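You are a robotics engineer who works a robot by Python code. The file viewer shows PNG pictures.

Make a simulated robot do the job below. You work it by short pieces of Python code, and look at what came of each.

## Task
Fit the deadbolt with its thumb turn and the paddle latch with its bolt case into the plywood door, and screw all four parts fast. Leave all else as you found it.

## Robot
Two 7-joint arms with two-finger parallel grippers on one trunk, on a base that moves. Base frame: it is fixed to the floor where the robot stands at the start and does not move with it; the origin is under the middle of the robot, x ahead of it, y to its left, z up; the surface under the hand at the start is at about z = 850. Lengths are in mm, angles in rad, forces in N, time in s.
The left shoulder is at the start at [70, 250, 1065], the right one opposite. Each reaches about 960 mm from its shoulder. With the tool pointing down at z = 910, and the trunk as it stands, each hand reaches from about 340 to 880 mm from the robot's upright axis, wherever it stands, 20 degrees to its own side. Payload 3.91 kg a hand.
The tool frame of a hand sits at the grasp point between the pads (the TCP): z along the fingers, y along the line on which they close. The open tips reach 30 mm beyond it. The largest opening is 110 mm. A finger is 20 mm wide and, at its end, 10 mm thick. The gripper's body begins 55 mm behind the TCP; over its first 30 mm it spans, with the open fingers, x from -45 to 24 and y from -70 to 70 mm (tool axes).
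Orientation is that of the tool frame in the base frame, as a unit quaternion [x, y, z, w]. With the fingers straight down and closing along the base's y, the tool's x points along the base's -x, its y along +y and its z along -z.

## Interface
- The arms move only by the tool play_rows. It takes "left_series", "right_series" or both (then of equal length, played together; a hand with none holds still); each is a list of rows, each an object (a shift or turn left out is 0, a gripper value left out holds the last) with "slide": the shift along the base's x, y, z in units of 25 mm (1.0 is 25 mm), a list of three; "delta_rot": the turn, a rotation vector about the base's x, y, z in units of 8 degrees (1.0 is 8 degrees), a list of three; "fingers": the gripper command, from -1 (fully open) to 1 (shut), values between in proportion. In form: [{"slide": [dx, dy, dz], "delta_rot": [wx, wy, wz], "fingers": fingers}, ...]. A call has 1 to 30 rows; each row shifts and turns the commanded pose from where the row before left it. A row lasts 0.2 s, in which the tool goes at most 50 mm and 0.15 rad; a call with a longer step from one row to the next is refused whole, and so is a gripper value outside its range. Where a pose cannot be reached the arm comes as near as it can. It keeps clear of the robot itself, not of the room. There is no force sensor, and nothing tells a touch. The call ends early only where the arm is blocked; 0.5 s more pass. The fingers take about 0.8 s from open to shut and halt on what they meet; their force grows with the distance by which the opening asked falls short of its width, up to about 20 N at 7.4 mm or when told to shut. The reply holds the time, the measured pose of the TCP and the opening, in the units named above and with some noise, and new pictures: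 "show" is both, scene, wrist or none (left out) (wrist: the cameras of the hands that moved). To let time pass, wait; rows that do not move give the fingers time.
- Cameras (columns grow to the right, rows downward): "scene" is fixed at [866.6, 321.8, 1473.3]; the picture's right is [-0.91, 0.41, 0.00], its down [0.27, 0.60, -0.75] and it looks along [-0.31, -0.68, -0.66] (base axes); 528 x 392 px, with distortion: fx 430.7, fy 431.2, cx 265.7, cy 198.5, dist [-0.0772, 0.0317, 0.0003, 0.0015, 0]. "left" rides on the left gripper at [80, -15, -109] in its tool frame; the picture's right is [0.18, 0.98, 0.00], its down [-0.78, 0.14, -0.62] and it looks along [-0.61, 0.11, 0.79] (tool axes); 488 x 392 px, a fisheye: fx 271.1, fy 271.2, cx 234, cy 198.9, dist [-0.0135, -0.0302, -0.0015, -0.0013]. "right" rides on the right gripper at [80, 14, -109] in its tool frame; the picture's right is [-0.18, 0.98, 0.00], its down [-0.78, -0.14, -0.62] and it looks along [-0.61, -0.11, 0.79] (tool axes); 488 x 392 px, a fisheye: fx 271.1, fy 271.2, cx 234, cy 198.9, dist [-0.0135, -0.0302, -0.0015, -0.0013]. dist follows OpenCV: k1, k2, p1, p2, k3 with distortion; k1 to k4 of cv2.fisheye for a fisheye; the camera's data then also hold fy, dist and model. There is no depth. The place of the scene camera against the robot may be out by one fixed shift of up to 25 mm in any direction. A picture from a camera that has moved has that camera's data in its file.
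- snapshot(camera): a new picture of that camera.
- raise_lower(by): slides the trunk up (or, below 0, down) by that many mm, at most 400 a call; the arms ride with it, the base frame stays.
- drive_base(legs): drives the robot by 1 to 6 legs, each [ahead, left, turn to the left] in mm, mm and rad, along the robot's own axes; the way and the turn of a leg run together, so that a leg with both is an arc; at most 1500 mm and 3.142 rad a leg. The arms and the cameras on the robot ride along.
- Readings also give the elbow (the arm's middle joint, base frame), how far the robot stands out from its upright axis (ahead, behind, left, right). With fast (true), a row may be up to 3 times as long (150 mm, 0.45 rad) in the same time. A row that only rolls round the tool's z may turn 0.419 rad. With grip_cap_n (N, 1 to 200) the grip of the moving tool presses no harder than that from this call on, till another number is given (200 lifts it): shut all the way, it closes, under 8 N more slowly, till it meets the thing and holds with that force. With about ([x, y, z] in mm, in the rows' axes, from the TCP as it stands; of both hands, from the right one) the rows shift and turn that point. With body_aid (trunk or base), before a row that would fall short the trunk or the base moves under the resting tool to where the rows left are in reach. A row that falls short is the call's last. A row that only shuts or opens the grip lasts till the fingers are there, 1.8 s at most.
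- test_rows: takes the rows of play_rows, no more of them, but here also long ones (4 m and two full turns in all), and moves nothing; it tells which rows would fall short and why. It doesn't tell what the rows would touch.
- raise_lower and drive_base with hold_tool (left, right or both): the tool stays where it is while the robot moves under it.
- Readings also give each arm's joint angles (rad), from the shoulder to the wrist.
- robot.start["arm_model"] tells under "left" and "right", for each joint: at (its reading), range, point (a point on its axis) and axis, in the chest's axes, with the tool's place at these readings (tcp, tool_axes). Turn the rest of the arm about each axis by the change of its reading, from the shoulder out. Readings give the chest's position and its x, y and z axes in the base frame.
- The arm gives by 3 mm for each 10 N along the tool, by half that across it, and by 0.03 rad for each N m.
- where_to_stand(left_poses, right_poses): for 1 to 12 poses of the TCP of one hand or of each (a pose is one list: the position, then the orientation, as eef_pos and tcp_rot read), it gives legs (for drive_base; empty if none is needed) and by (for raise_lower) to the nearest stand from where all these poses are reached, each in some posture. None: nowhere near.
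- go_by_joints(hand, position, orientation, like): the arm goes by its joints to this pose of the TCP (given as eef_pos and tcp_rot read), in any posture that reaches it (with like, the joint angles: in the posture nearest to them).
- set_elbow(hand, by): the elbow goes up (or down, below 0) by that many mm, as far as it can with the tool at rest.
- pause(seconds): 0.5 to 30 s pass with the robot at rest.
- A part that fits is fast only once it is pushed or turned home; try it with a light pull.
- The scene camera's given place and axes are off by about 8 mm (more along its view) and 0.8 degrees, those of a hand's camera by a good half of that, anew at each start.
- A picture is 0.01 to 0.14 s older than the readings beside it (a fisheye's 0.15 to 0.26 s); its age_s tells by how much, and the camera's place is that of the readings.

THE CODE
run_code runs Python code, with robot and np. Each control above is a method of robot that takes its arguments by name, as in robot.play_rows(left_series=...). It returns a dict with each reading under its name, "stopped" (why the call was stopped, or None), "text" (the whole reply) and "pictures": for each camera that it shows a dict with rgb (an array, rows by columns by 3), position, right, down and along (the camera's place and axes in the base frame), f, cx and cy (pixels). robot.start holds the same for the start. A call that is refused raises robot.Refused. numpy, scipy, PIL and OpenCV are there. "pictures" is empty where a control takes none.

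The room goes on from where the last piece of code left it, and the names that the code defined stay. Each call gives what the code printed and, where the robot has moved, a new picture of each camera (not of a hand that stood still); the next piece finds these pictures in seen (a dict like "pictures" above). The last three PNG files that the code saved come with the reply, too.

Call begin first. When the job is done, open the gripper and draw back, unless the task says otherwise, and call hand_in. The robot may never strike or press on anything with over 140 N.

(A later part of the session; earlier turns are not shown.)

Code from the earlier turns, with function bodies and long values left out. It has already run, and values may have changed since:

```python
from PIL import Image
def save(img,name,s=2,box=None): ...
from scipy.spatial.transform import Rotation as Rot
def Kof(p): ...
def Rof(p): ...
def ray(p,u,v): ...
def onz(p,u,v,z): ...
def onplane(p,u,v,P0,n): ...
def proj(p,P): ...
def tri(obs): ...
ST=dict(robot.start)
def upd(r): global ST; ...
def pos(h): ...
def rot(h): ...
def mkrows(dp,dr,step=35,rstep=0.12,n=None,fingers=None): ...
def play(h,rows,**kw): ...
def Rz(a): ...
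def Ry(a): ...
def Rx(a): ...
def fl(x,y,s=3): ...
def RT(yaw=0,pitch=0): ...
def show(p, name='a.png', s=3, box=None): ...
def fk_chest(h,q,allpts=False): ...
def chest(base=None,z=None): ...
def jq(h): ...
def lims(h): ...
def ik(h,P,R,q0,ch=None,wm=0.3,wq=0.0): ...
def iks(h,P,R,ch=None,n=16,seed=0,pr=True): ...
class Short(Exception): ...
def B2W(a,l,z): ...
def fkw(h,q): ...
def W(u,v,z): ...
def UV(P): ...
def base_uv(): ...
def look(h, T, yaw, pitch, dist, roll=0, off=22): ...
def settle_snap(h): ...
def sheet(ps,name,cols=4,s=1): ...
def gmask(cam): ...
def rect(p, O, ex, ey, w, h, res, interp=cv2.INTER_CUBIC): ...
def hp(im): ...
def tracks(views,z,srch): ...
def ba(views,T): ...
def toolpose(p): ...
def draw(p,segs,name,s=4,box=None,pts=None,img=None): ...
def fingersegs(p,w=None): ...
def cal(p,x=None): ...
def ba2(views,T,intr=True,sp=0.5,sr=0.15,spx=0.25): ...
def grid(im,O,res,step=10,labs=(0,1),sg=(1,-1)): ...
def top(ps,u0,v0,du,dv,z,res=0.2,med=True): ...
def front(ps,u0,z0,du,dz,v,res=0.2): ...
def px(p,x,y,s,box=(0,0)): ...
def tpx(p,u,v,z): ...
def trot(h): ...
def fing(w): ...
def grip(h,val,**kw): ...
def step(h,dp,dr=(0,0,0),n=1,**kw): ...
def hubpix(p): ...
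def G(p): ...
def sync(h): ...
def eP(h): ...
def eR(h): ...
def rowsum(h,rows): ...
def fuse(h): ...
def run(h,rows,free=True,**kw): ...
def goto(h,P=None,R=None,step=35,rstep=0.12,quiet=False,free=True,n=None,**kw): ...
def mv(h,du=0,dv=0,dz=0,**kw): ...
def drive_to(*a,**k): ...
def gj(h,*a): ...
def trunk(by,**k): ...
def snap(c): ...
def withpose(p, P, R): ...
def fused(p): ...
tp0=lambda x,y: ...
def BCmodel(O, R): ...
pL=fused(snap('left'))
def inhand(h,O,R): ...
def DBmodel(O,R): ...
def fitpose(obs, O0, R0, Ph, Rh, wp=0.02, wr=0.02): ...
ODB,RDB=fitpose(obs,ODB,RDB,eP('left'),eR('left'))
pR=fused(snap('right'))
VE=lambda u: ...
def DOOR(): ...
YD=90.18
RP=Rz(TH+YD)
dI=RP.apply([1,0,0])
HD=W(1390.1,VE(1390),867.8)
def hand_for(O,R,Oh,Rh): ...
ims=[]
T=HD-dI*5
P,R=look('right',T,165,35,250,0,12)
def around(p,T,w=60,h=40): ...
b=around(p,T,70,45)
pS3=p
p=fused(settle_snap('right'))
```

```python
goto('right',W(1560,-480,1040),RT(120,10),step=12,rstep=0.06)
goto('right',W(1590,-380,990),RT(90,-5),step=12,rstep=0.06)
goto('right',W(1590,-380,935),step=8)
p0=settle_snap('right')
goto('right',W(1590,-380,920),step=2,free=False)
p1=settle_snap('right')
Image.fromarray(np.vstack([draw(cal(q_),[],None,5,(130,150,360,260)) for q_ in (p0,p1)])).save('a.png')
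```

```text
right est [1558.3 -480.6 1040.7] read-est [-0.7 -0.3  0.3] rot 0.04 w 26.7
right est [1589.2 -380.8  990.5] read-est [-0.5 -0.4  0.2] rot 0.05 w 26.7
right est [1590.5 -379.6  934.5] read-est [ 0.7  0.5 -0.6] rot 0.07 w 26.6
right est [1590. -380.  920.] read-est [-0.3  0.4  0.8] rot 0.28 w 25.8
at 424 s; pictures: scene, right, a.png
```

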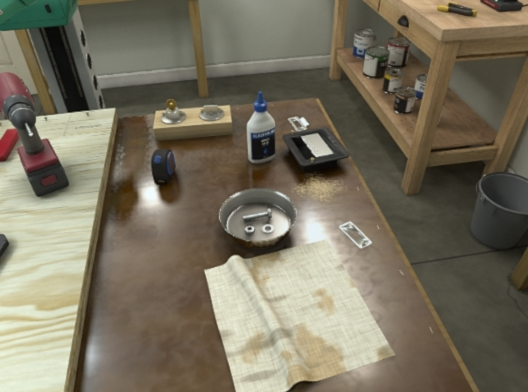

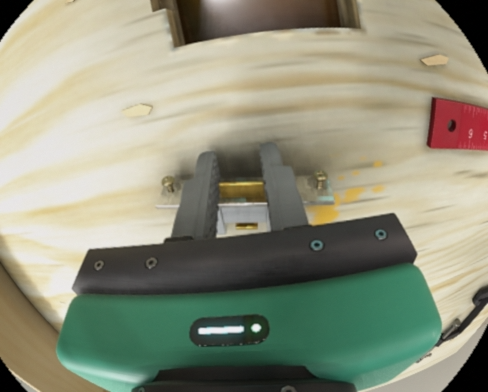

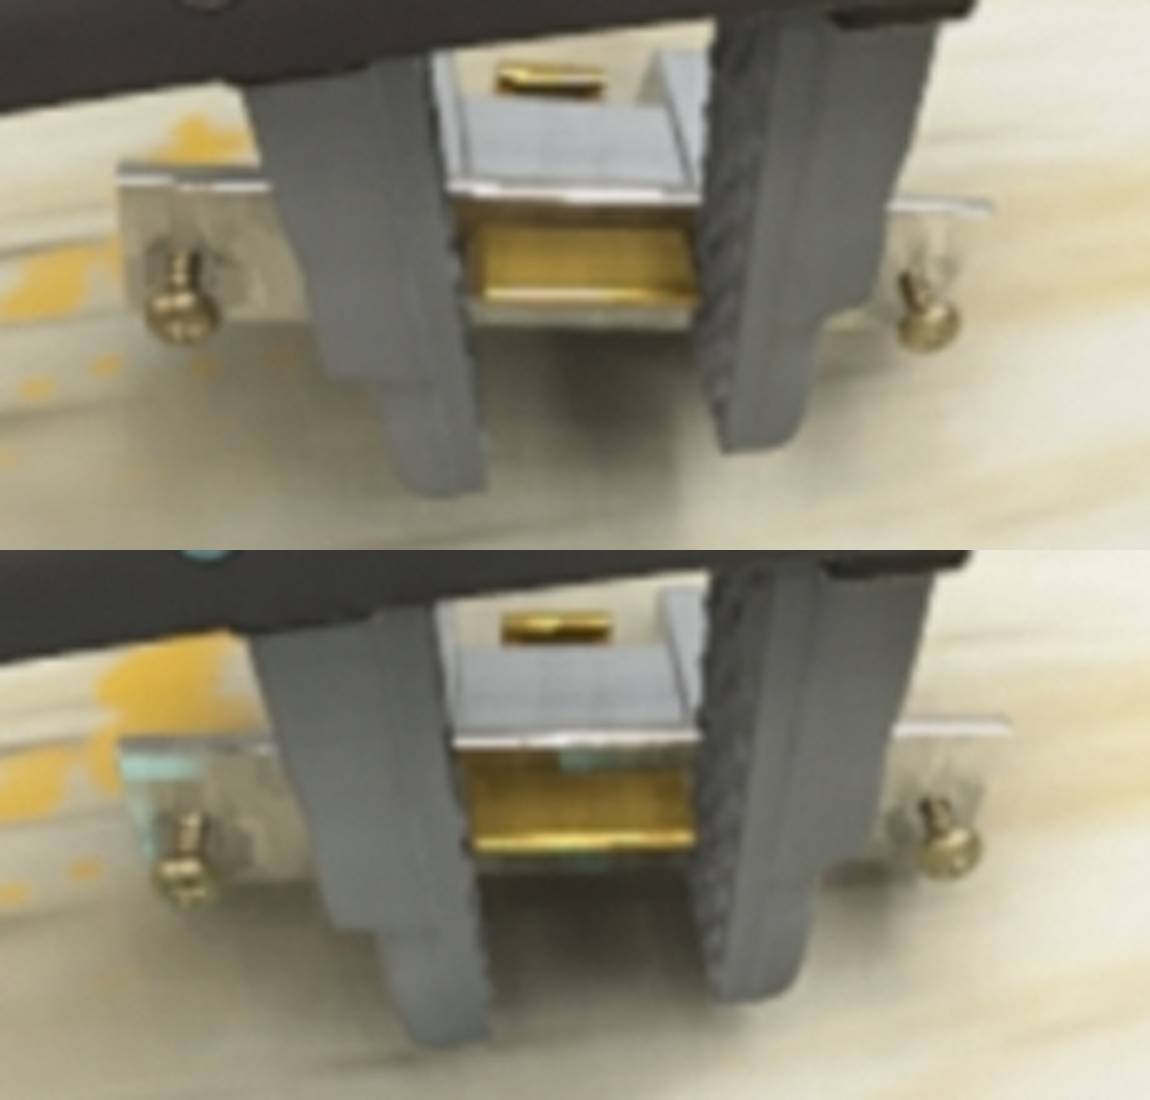

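```python
goto('right',W(1590,-380,918),step=2,free=False)
grip('right',fing(42))
goto('right',W(1590,-384,990),step=15)
p0=settle_snap('right')
grip('right',-1)
T=HD-dI*5
P,R=look('right',T,125,42,270,0,22); print(UV(P))
goto('right',W(1590,-640,1020),RT(110,20),step=25,rstep=0.1); goto('right',P,R,step=15)
p=fused(settle_snap('right')); print(UV(ST['right_elbow']))
b=around(p,T,60,40); pS4=p
Image.fromarray(np.vstack([draw(cal(p),[],None,9,b),draw(cal(p),DOOR()+DBmodel(*inhand('left',ODB,RDB)),None,9,b)])).save('a.png')
```

```text
right est [1590. -380.  918.] read-est [-0.8  2.   1.9] rot 0.14 w 25.6
right width 41.7
right est [1589.7 -383.5  989.4] read-est [-0.4  0.6 -0.8] rot 0.06 w 41.7
right width 109.7
[1464.8 -660.8  958.7]
right est [1588.5 -640.9 1021.1] read-est [-0.4 -0.2  0.3] rot 0.03 w 109.7
right est [1474.2 -658.8  966.7] read-est [4.8 1.  4.1] rot 0.18 w 83.8
[1890.7 -903.7 1167.4]
at 435 s; pictures: scene, right, left, a.png
```

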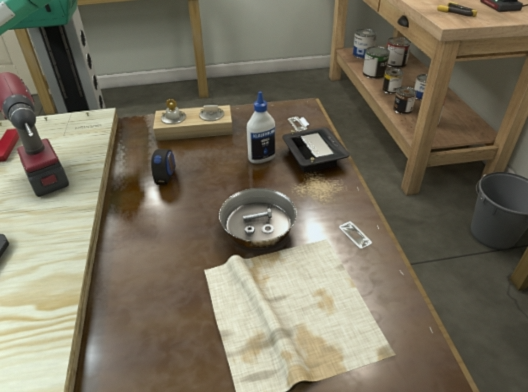

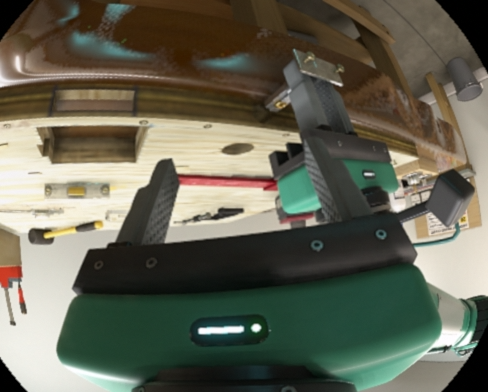

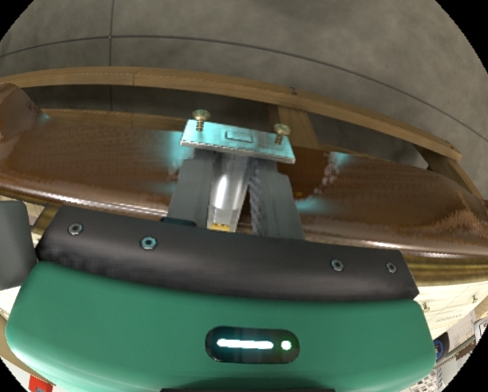

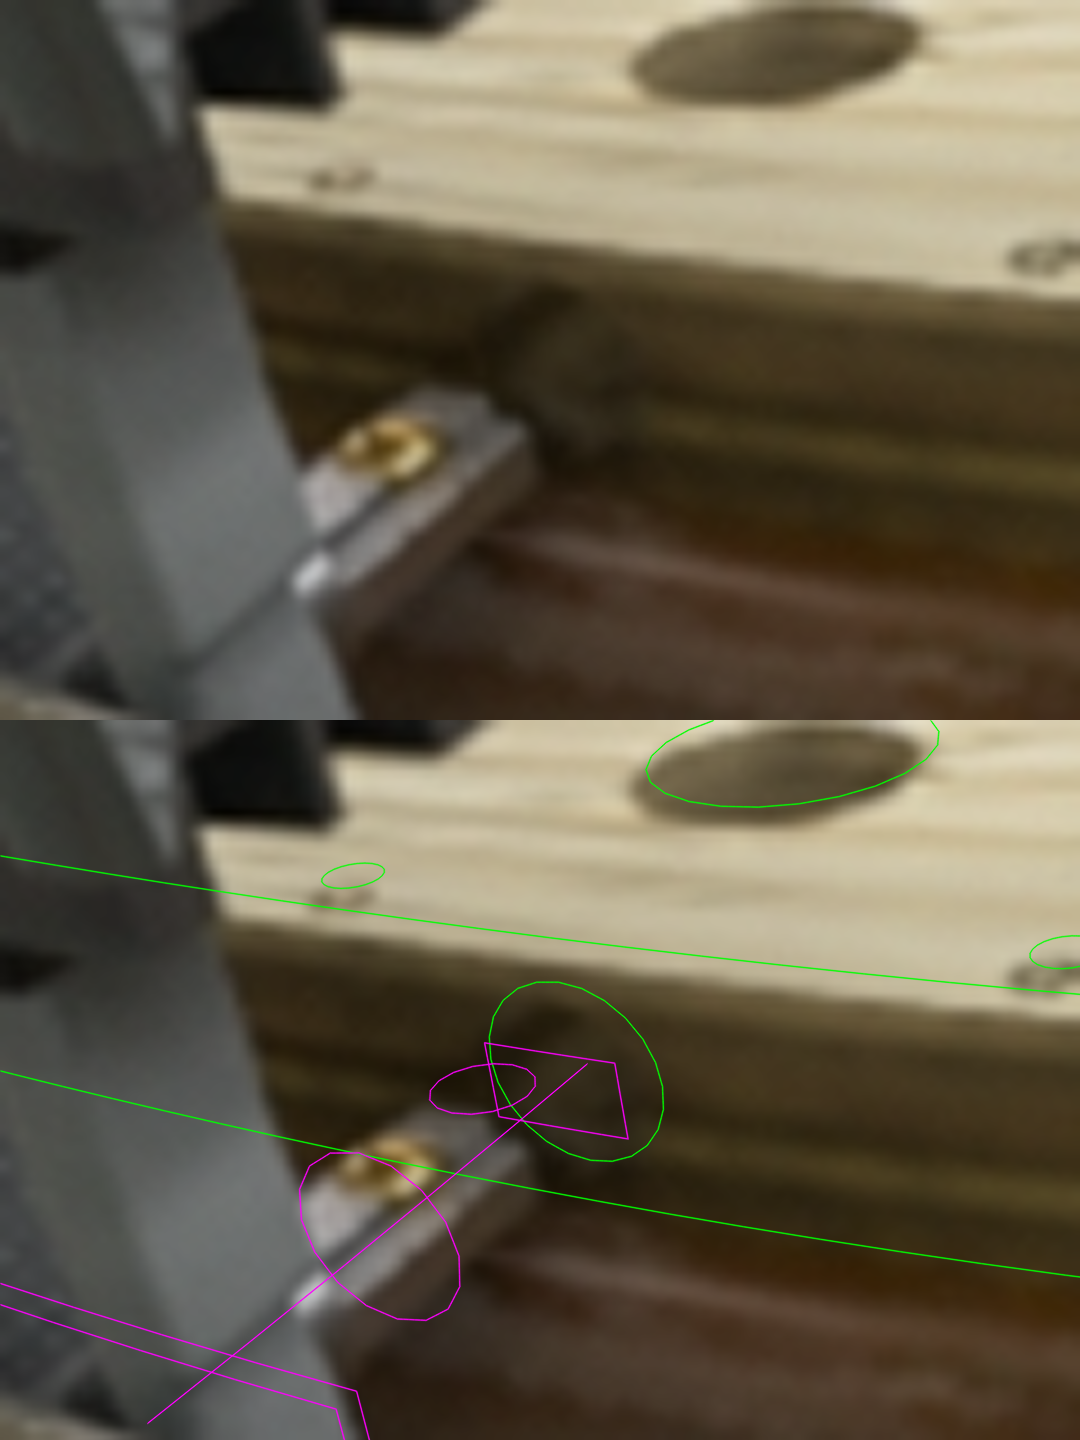

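```python
print(UV(pos('left')-eP('left')))
goto('right',eP('right')+W(70,0,45),step=15,free=False)
upd(robot.pause(seconds=0.5)); sync('right')
print(UV(pos('left')-eP('left')),ST['left_width'],ST['right_width'])
pl=fused(snap('left'))
Image.fromarray(np.vstack([draw(cal(q_),DBmodel(*inhand('left',ODB,RDB)) if q_ is pl else [],None,6,(150,160,350,290)) for q_ in (pL,pl)])).save('a.png')
```

```text
[-14.7  -1.2 -11.9]
right est [1544.2 -658.8 1011.7] read-est [-7.4 -0.9 -7.4] rot 0.68 w 109.8
[-0.3 -0.6  0.4] 20.4 109.8
at 439 s; pictures: scene, right, left, a.png
```

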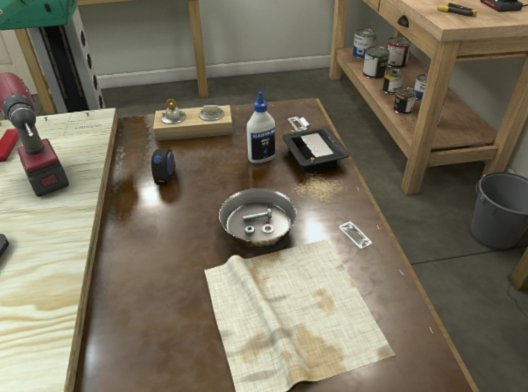

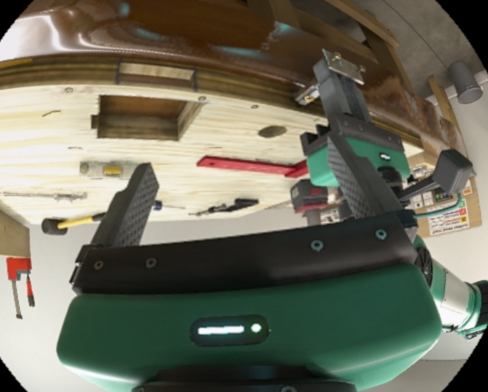

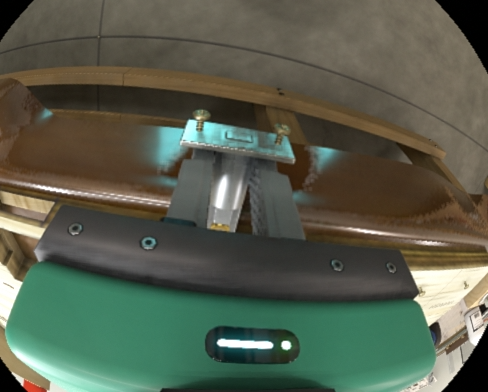

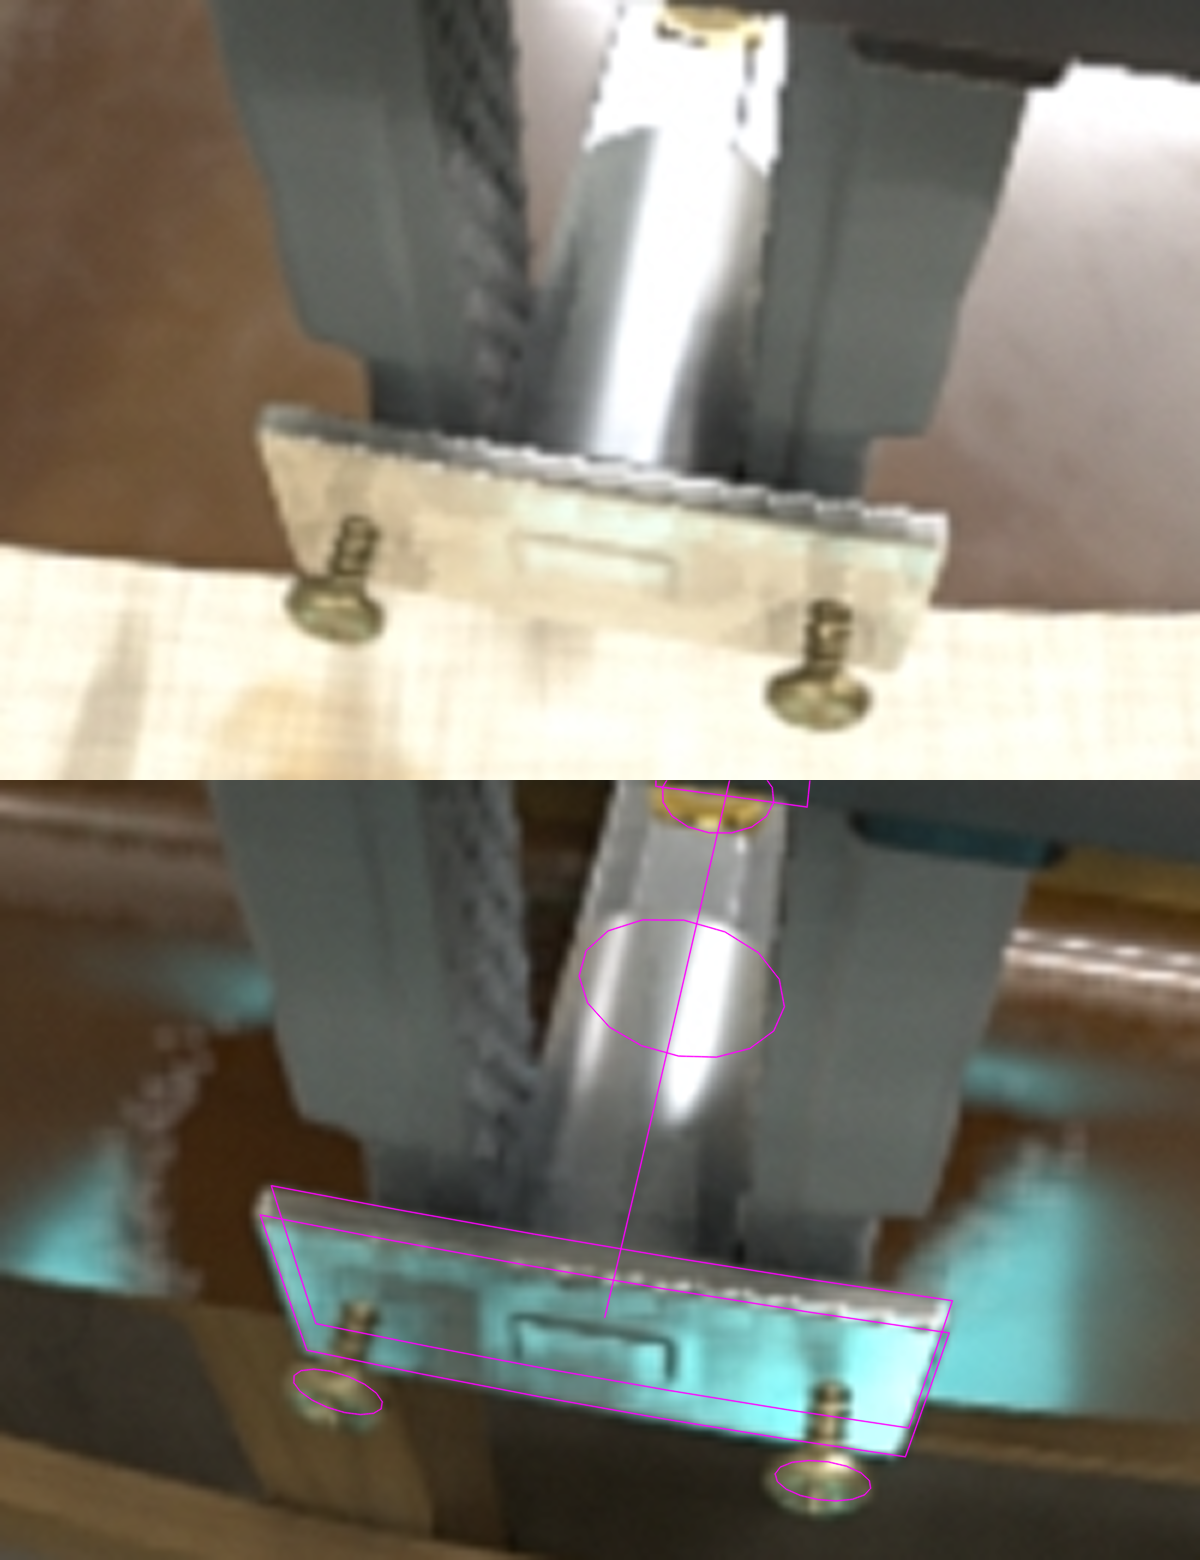

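```python
def boxpts(x0,x1,y0,y1,z0,z1,r,st=14):
    g=lambda a,b: np.linspace(a+r,b-r,max(1,int(np.ceil((b-a-2*r)/st))+1)) if b-a>2*r else np.array([(a+b)/2])
    P=np.array(np.meshgrid(g(x0,x1),g(y0,y1),g(z0,z1))).reshape(3,-1).T
    return np.c_[P,np.full(len(P),r*1.15)]
LOAD={'left':np.zeros((0,4)),'right':np.zeros((0,4))}
def handpts(h,w):
    cy=14 if h=='right' else -15
    S=[boxpts(-10,10,w/2,w/2+10,8,30,4,8),boxpts(-10,10,-w/2-10,-w/2,8,30,4,8),boxpts(-10,10,w/2,w/2+18,-55,8,5,10),boxpts(-10,10,-w/2-18,-w/2,-55,8,5,10),
       boxpts(-47,28,-75,75,-125,-55,12,22),boxpts(72,118,cy-22,cy+22,-148,-100,10,18),
       np.array([[0,0,-140,46],[0,0,-165,48],[0,0,-190,60],[55,cy,-140,18]]),LOAD[h]]
    return np.vstack(S)
def armpts(h,q):
    _,_,pts=fkw(h,q); sh,el,wr=pts[1],pts[3],pts[5]
    return np.vstack([np.c_[np.linspace(el,wr,10),np.linspace(65,52,10)],np.c_[np.linspace(sh,el,8)[2:],np.full(6,68)]])
OBST={'table':(420,2900,-590,335,600,850),'door':(988,2900,-574,335,850,886),'beam':(1885,1965,-945,400,885,1035),'clamp':(1895,2010,-680,-560,1030,1480),
      'drill':(1060,1175,-345,-90,885,1125),'bottle':(535,625,-355,-265,850,1030),'block':(660,880,-545,-425,850,950),'tape':(840,925,-335,-255,850,930),'square':(1195,1440,-505,-360,885,900)}
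def boxdist(P,b):
    U=UV(P[:,:3]); lo=np.array(b[0::2]); hi=np.array(b[1::2])
    d=np.maximum(np.maximum(lo-U,U-hi),0); return (np.linalg.norm(d,axis=1)-P[:,3]).min()
def world(h,P,R,w=None):
    S=handpts(h,ST[h+'_width'] if w is None else w); return np.c_[P+R.apply(S[:,:3]),S[:,3]]
from scipy.spatial.distance import cdist
def sdist(A,B): return (cdist(A[:,:3],B[:,:3])-A[:,3:4]-B[:,3][None]).min()
def ikstep(h,P,R,q):
    c,C=chest(); Pc=C.T@(P-c); Tc=C.T@R.as_matrix()
    for it in range(6):
        p,T,pts,ax=fk_chest(h,q,True); e=np.r_[(Pc-p)/300,Rot.from_matrix(Tc@T.T).as_rotvec()]
        J=np.r_[np.cross(ax,p-pts).T/300,ax.T]; q=q+J.T@np.linalg.solve(J@J.T+1e-3*np.eye(6),e)
    return q
def clearance(h,P,R,w=None,P0=None,R0=None):
    o='left' if h=='right' else 'right'; Bo=np.vstack([world(o,pos(o),rot(o)),armpts(o,jq(o))])
    P0=eP(h) if P0 is None else P0; R0=eR(h) if R0 is None else R0
    dr=(R*R0.inv()).as_rotvec(); n=int(max(1,np.linalg.norm(P-P0)/20,np.linalg.norm(dr)/0.12))+1; q=jq(h); out={}
    for s in np.linspace(0,1,n+1)[1:]:
        Pi=P0+(P-P0)*s; Ri=Rot.from_rotvec(dr*s)*R0; q=ikstep(h,Pi,Ri,q)
        A=world(h,Pi,Ri,w); Ar=armpts(h,q)
        out['hands']=min(out.get('hands',1e9),sdist(A,Bo)); out['arm-other']=min(out.get('arm-other',1e9),sdist(Ar,Bo))
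        for k,b in OBST.items():
            out[k]=min(out.get(k,1e9),boxdist(A,b)); out['arm-'+k]=min(out.get('arm-'+k,1e9),boxdist(Ar,b))
    return out
_goto=goto
class Unsafe(Exception): pass
def goto(h,P=None,R=None,ok=(),**kw):
    c=clearance(h,eP(h) if P is None else np.array(P,float),eR(h) if R is None else R)
    bad={k:round(v,1) for k,v in c.items() if k not in ok and v<(20 if k=='hands' or k.startswith('arm') else 4)}
    if bad: print('UNSAFE',h,bad); raise Unsafe()
    return _goto(h,P,R,**kw)
def mv(h,du=0,dv=0,dz=0,**kw): return goto(h,eP(h)+W(du,dv,dz),**kw)
def mins(c): return {k:round(v) for k,v in c.items() if v<70}
P,R=look('right',T,125,42,270,0,22); print('last move',mins(clearance('right',P,R)))
grip('right',1)
for a in [(150,60,280,0,12),(160,62,260,0,12),(140,60,260,0,12)]:
    P,R=look('right',T,*a); print(a,UV(P),mins(clearance('right',P,R)))
```

```text
last move {'hands': -14, 'door': 60, 'arm-beam': 55}
right width 0.1
(150, 60, 280, 0, 12) [1511.3 -632.3  969.1] {'hands': 14, 'arm-beam': 45}
(160, 62, 260, 0, 12) [1504.  -605.   958.9] {'hands': 6, 'door': 54, 'arm-beam': 25}
(140, 60, 260, 0, 12) [1485.6 -640.3  962.9] {'hands': -9, 'arm-beam': 40}
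at 441 s; pictures: scene, right
```

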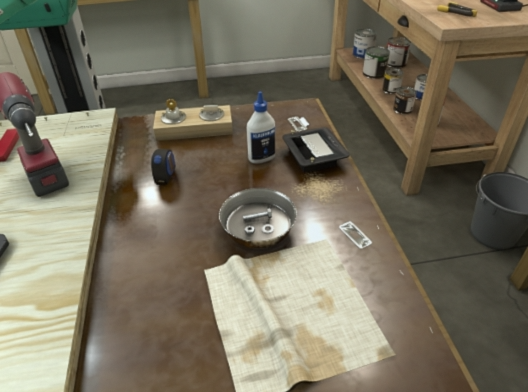

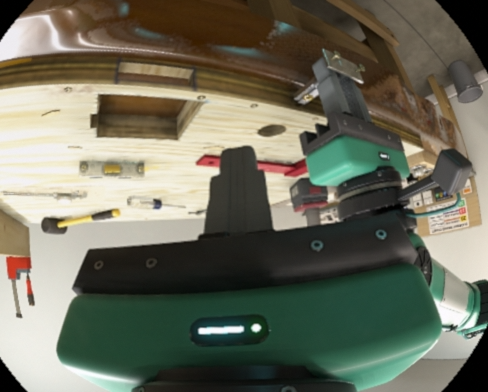

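```python
P,R=W(1515,-630,885),RT(125,45); print(mins(clearance('right',P,R)))
goto('right',P,R,step=20)
p=fused(settle_snap('right')); print(UV(p['position']),UV(ST['right_elbow']))
b=around(p,T,60,40); pS4=p
Image.fromarray(np.vstack([draw(cal(p),[],None,9,b),draw(cal(p),DOOR()+DBmodel(*inhand('left',ODB,RDB)),None,9,b)])).save('a.png')
```

```text
{'hands': 8, 'table': 23, 'door': 29, 'arm-beam': 23}
UNSAFE right {'hands': np.float64(7.6)}
Traceback (most recent call last):
  File "code63", line 2, in <module>
    goto('right',P,R,step=20)
    ~~~~^^^^^^^^^^^^^^^^^^^^^
  File "code62", line 46, in goto
    if bad: print('UNSAFE',h,bad); raise Unsafe()
                                   ^^^^^^^^^^^^^^
Unsafe
at 441 s; pictures: none, as the robot has not moved
```

```python
for P,R in [(W(1535,-630,895),RT(125,40)),(W(1540,-630,900),RT(120,40)),(W(1545,-630,900),RT(115,40))]:
    c=clearance('right',P,R); print(mins(c))
    if c['hands']>22 and c['arm-beam']>25: break
goto('right',P,R,step=20)
p=fused(settle_snap('right')); print(UV(p['position']),UV(ST['right_elbow']))
b=around(p,T,60,40); pS4=p
Image.fromarray(np.vstack([draw(cal(p),[],None,9,b),draw(cal(p),DOOR()+DBmodel(*inhand('left',ODB,RDB)),None,9,b)])).save('a.png')
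```

```text
{'hands': 16, 'table': 29, 'door': 30, 'arm-beam': 37}
{'hands': 15, 'table': 33, 'door': 30, 'arm-beam': 38}
{'hands': 15, 'table': 33, 'door': 30, 'arm-beam': 36}
UNSAFE right {'hands': np.float64(14.8)}
Traceback (most recent call last):
  File "code64", line 4, in <module>
    goto('right',P,R,step=20)
    ~~~~^^^^^^^^^^^^^^^^^^^^^
  File "code62", line 46, in goto
    if bad: print('UNSAFE',h,bad); raise Unsafe()
                                   ^^^^^^^^^^^^^^
Unsafe
at 441 s; pictures: none, as the robot has not moved
```

```python
print(mins(clearance('right',eP('right'),eR('right'))))
mv('right',du=50,ok=('hands',),step=20)
goto('right',W(1590,-640,905),RT(122,40),step=20)
P,R=W(1540,-630,897),RT(122,40); print(mins(clearance('right',P,R)))
goto('right',P,R,step=15)
p=fused(settle_snap('right')); print(UV(p['position']),UV(ST['right_elbow']))
b=around(p,T,60,40); pS4=p
Image.fromarray(np.vstack([draw(cal(p),[],None,9,b),draw(cal(p),DOOR()+DBmodel(*inhand('left',ODB,RDB)),None,9,b)])).save('a.png')
```

```text
{'hands': 46}
right est [1586.4 -658.6 1003.7] read-est [-0.1  0.7 -0.3] rot 0.08 w 0.1
right est [1589.3 -640.4  904.5] read-est [-0.7 -0.4 -0.4] rot 0.08 w 0.1
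{'hands': 17, 'table': 31, 'door': 30, 'arm-beam': 40}
UNSAFE right {'hands': np.float64(17.0)}
Traceback (most recent call last):
  File "code65", line 5, in <module>
    goto('right',P,R,step=15)
    ~~~~^^^^^^^^^^^^^^^^^^^^^
  File "code62", line 46, in goto
    if bad: print('UNSAFE',h,bad); raise Unsafe()
                                   ^^^^^^^^^^^^^^
Unsafe
at 443 s; pictures: scene, right
```

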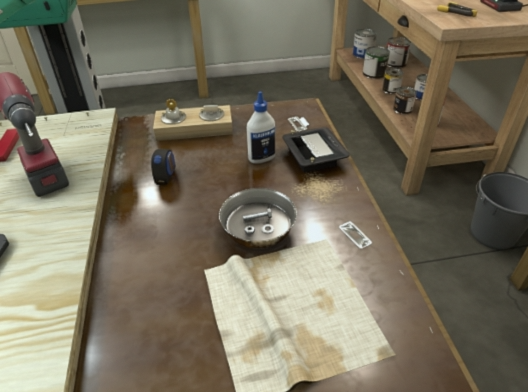

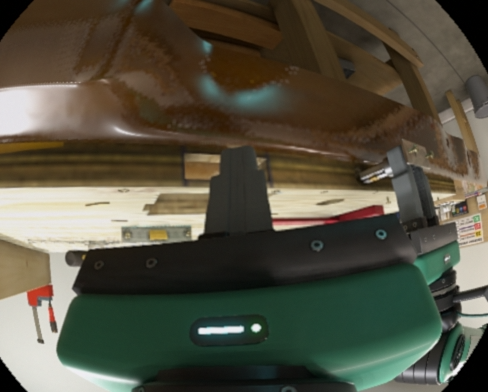

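```python
goto('right',W(1552,-630,897),RT(122,40),step=15)
p=fused(settle_snap('right')); print(UV(p['position']),UV(ST['right_elbow']))
b=around(p,T,50,32); pS4=p
def bright(p,g=0.65):
    return (255*(p['rgb']/255.)**g).astype(np.uint8)
Image.fromarray(np.vstack([draw(cal(p),[],None,11,b,img=bright(p)),draw(cal(p),DOOR()+DBmodel(*inhand('left',ODB,RDB)),None,11,b,img=bright(p))])).save('a.png')
```

```text
right est [1552.1 -630.   897. ] read-est [ 0.2 -0.  -0. ] rot 0.08 w 0.1
[1609.6 -748.5  928.6] [1911.2 -937.9 1151.6]
at 445 s; pictures: scene, right, a.png
```

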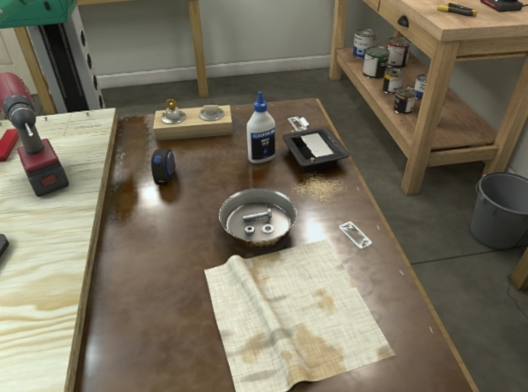

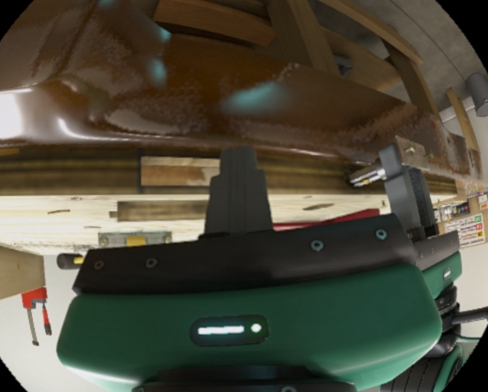

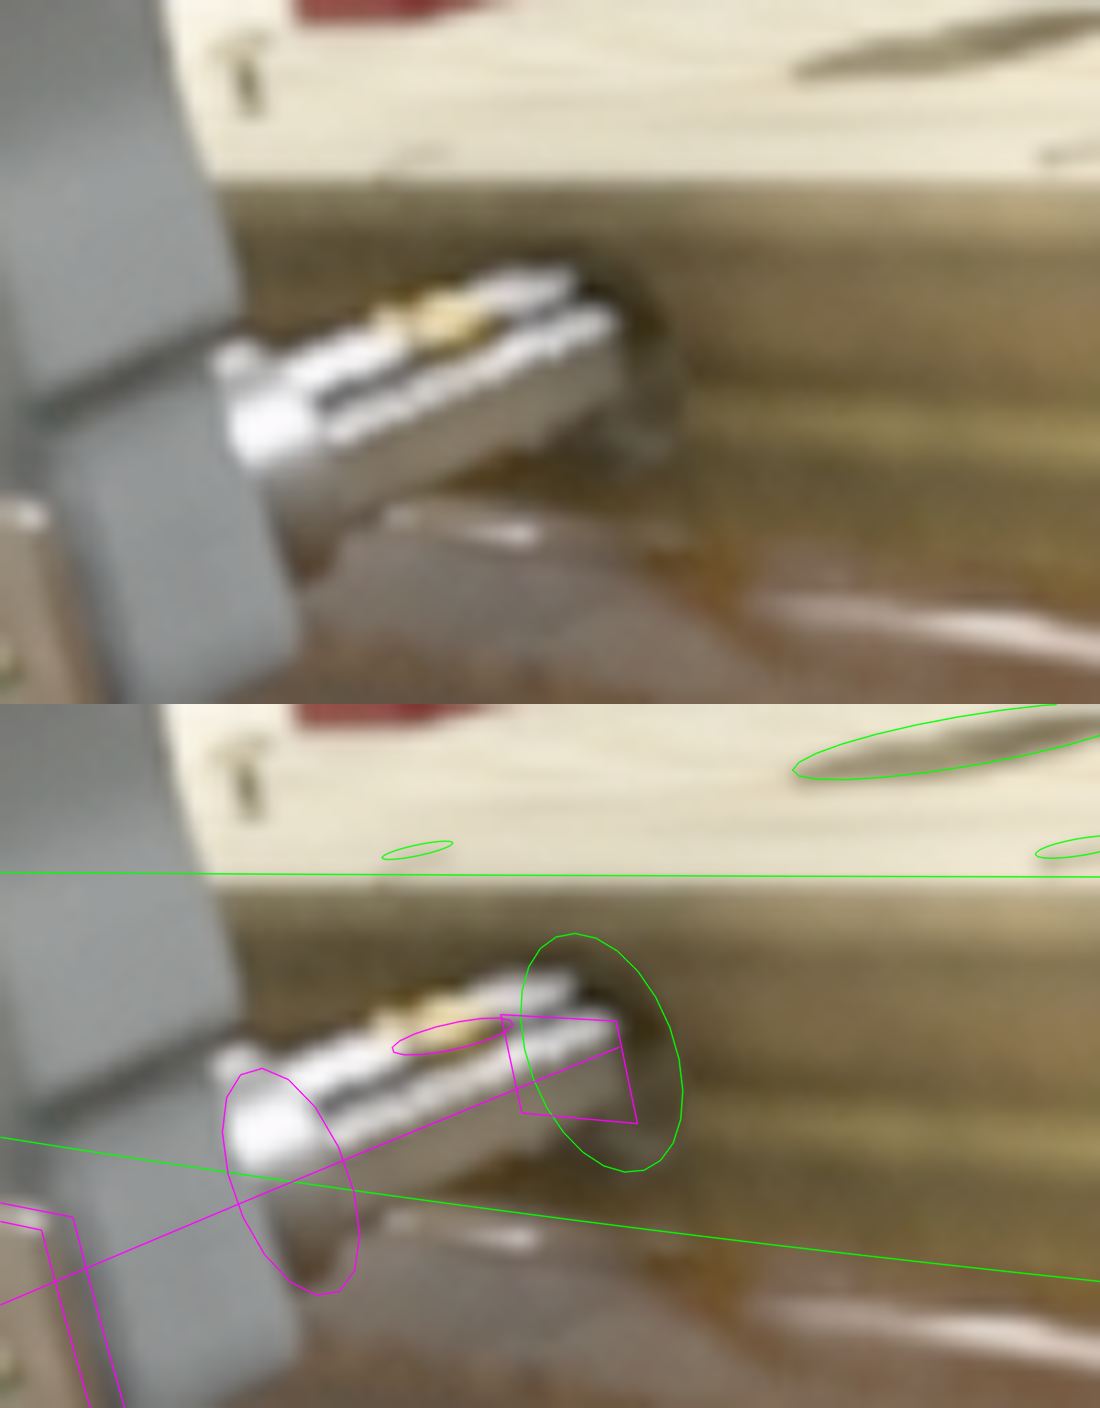

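```python
RP2=RP*Ry(0.6); HD2=HD+W(0.4,0,-1.4)
ims=[]
for gap in (77,71,66,56,44):
    P,R=hand_for(HD2-dI*gap,RP2,ODB,RDB)
    goto('left',P,R,step=3,free=gap>75,ok=('table','door'))
    p=fused(settle_snap('right')); ims.append(draw(cal(p),[],None,7,b,img=bright(p)))
    if abs((pos('left')-eP('left'))@dI)>2.0: print('push back'); break
sheet(ims,'a.png',2,1)
```

```text
left est [1391.2 -638.   886.3] read-est [-0.3 -1.7  0.4] rot 0.12 w 20.4
left est [1391.3 -631.5  886.1] read-est [ 1.1 -1.5 -0. ] rot 0.30 w 20.4
left est [1391.3 -626.5  886.1] read-est [ 0.4 -0.7  0.9] rot 0.22 w 20.4
left est [1391.2 -616.5  886.1] read-est [-0.  -0.1  0.5] rot 0.30 w 20.4
left est [1391.2 -604.5  886.1] read-est [-0.6 -0.9 -1. ] rot 0.30 w 20.4
at 452 s; pictures: scene, left, a.png
```

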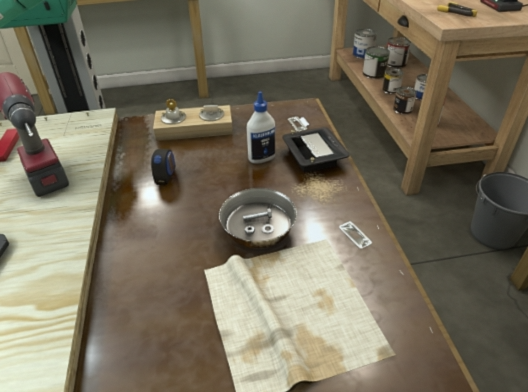

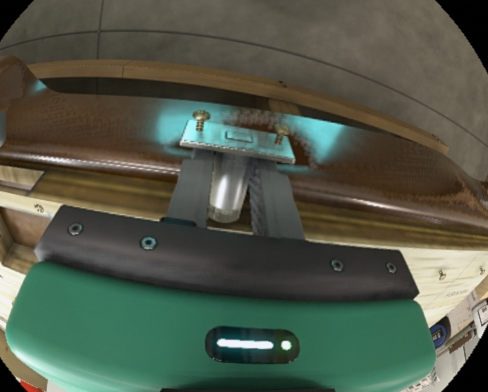

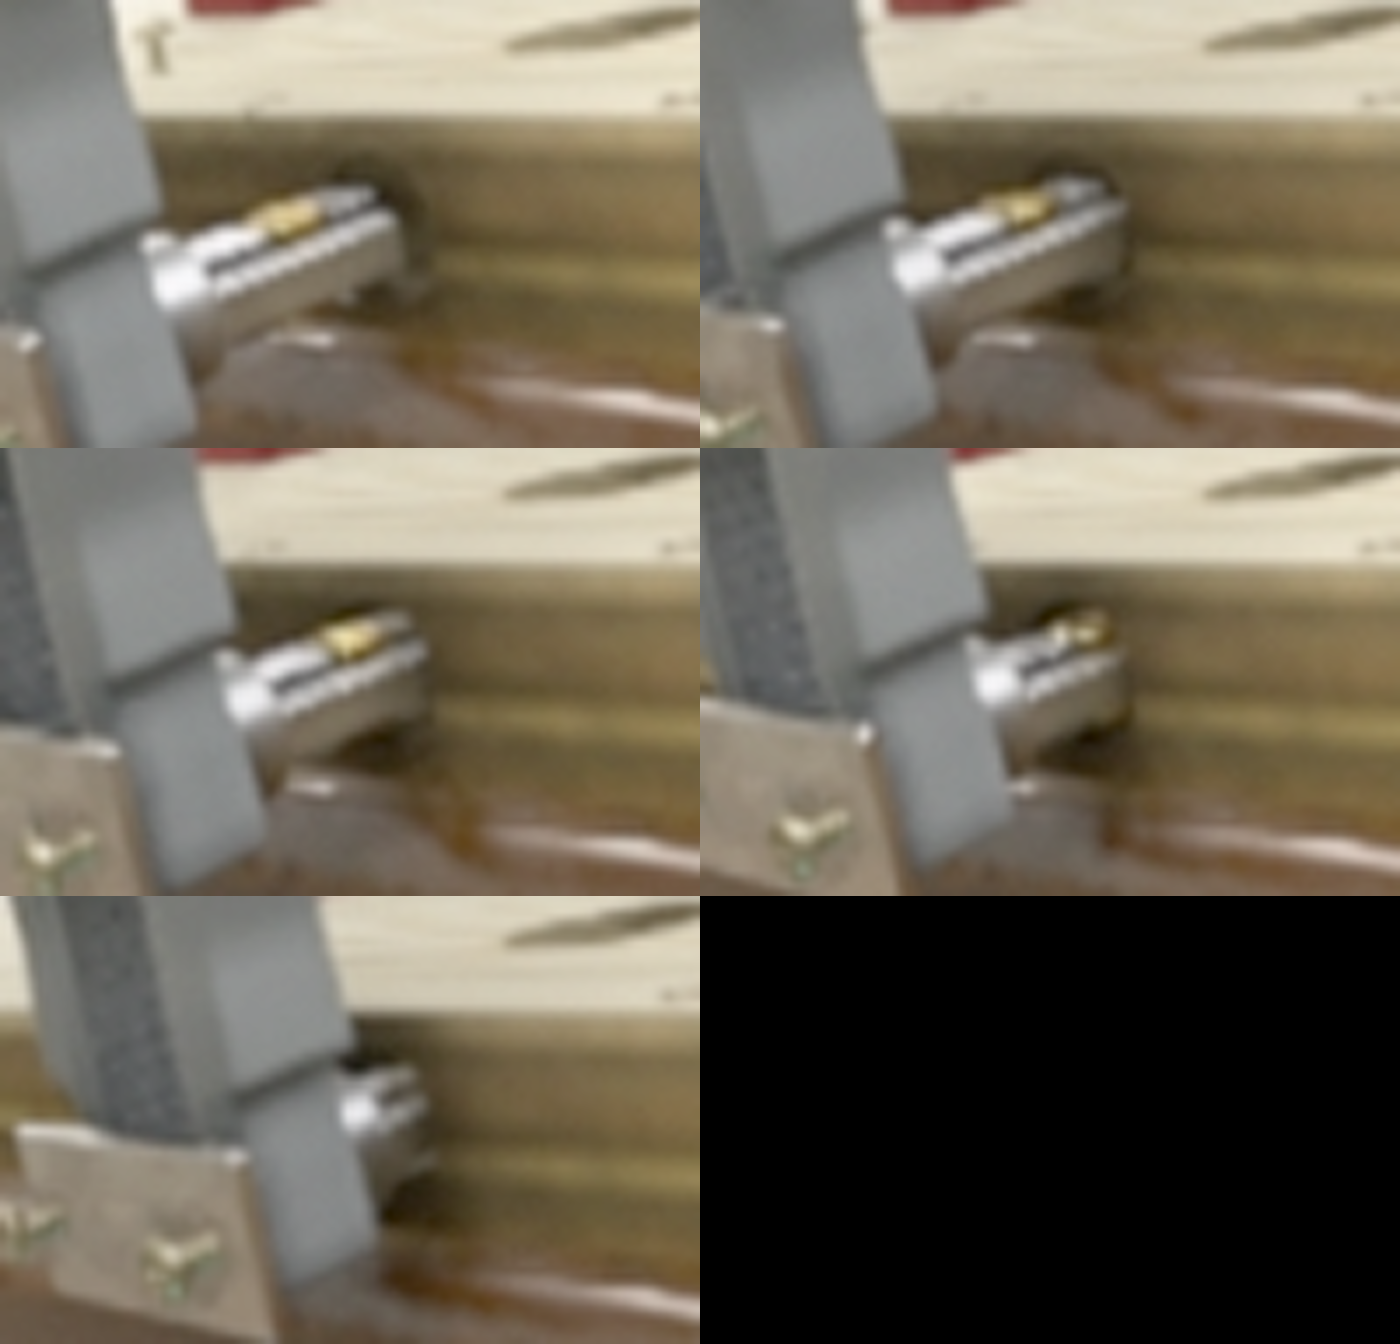

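```python
ims=[]
for gap in (39,35,30,25):
    P,R=hand_for(HD2-dI*gap,RP2,ODB,RDB)
    goto('left',P,R,step=2.5,free=False,ok=('table','door'))
    p=fused(settle_snap('left')); ims.append(draw(cal(p),DOOR(),None,4,(150,150,350,290),img=bright(p,.8)))
    if abs((pos('left')-eP('left'))@dI)>2.4: print('push back'); break
sheet(ims,'a.png',2,1)
```

```text
left est [1391.2 -599.5  886.1] read-est [-1.8 -1.6  0.1] rot 0.30 w 20.4
left est [1391.2 -595.5  886.1] read-est [-1.1 -0.4  0.2] rot 0.09 w 20.4
left est [1391.1 -590.5  886.1] read-est [-0.1 -0.9 -0.2] rot 0.06 w 20.4
left est [1391.1 -585.5  886.1] read-est [-1.6 -0.2 -0.7] rot 0.19 w 20.4
at 458 s; pictures: scene, left, a.png
```

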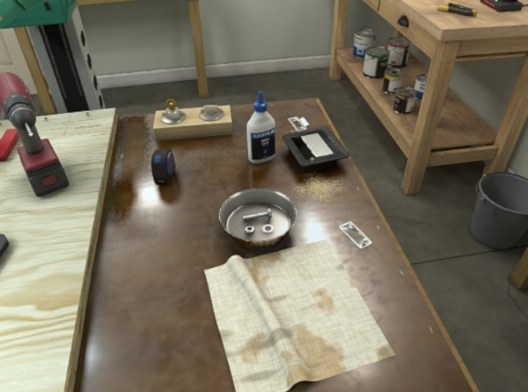

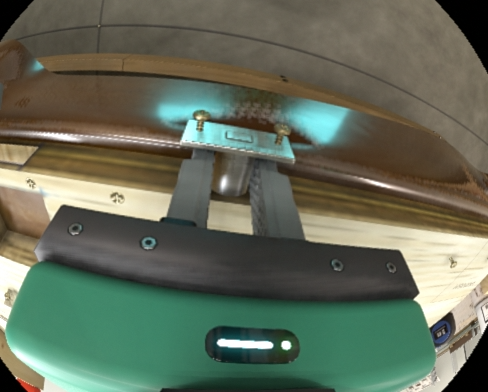

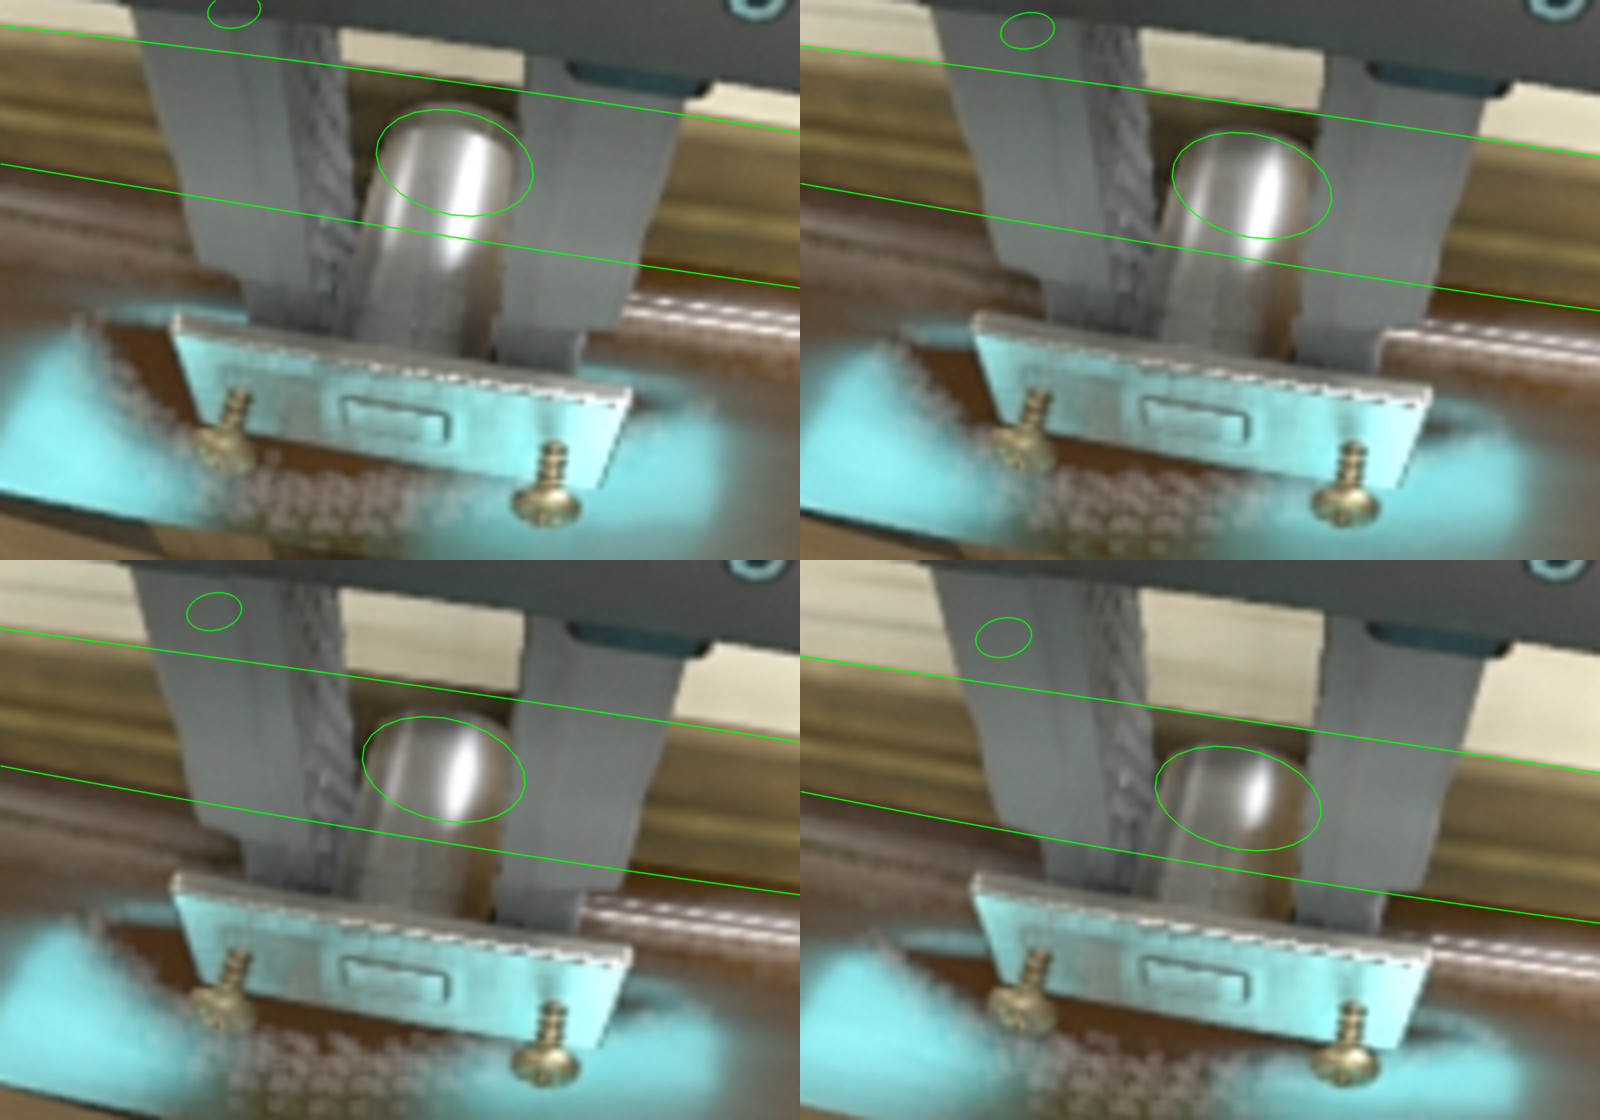

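```python
mv('left',dz=-0.6,free=False,ok=('table','door'))
grip('left',fing(30))
p0=fused(settle_snap('right'))
mv('left',dz=40,step=8,ok=('table','door'))
p1=fused(settle_snap('left'))
goto('left',W(1390.2,-625,926),RT(YD,0),step=15)
grip('left',1)
p2=fused(settle_snap('left')); p3=fused(snap('right'))
Image.fromarray(np.vstack([draw(cal(p),DOOR(),None,5,(130,170,370,310),img=bright(p,.8)) for p in (p1,)]+[draw(cal(p3),[],None,12,b,img=bright(p3))])).save('a.png')
```

```text
left est [1391.1 -585.5  885.5] read-est [-1.6 -0.2 -0.4] rot 0.06 w 20.4
left width 29.5
left est [1390.8 -585.6  926.1] read-est [-0.5 -0.2  0.9] rot 0.08 w 29.5
left est [1390.4 -625.5  926.5] read-est [ 0.5 -1.1  1.1] rot 0.27 w 29.5
left width 0.0
at 464 s; pictures: scene, left, a.png
```

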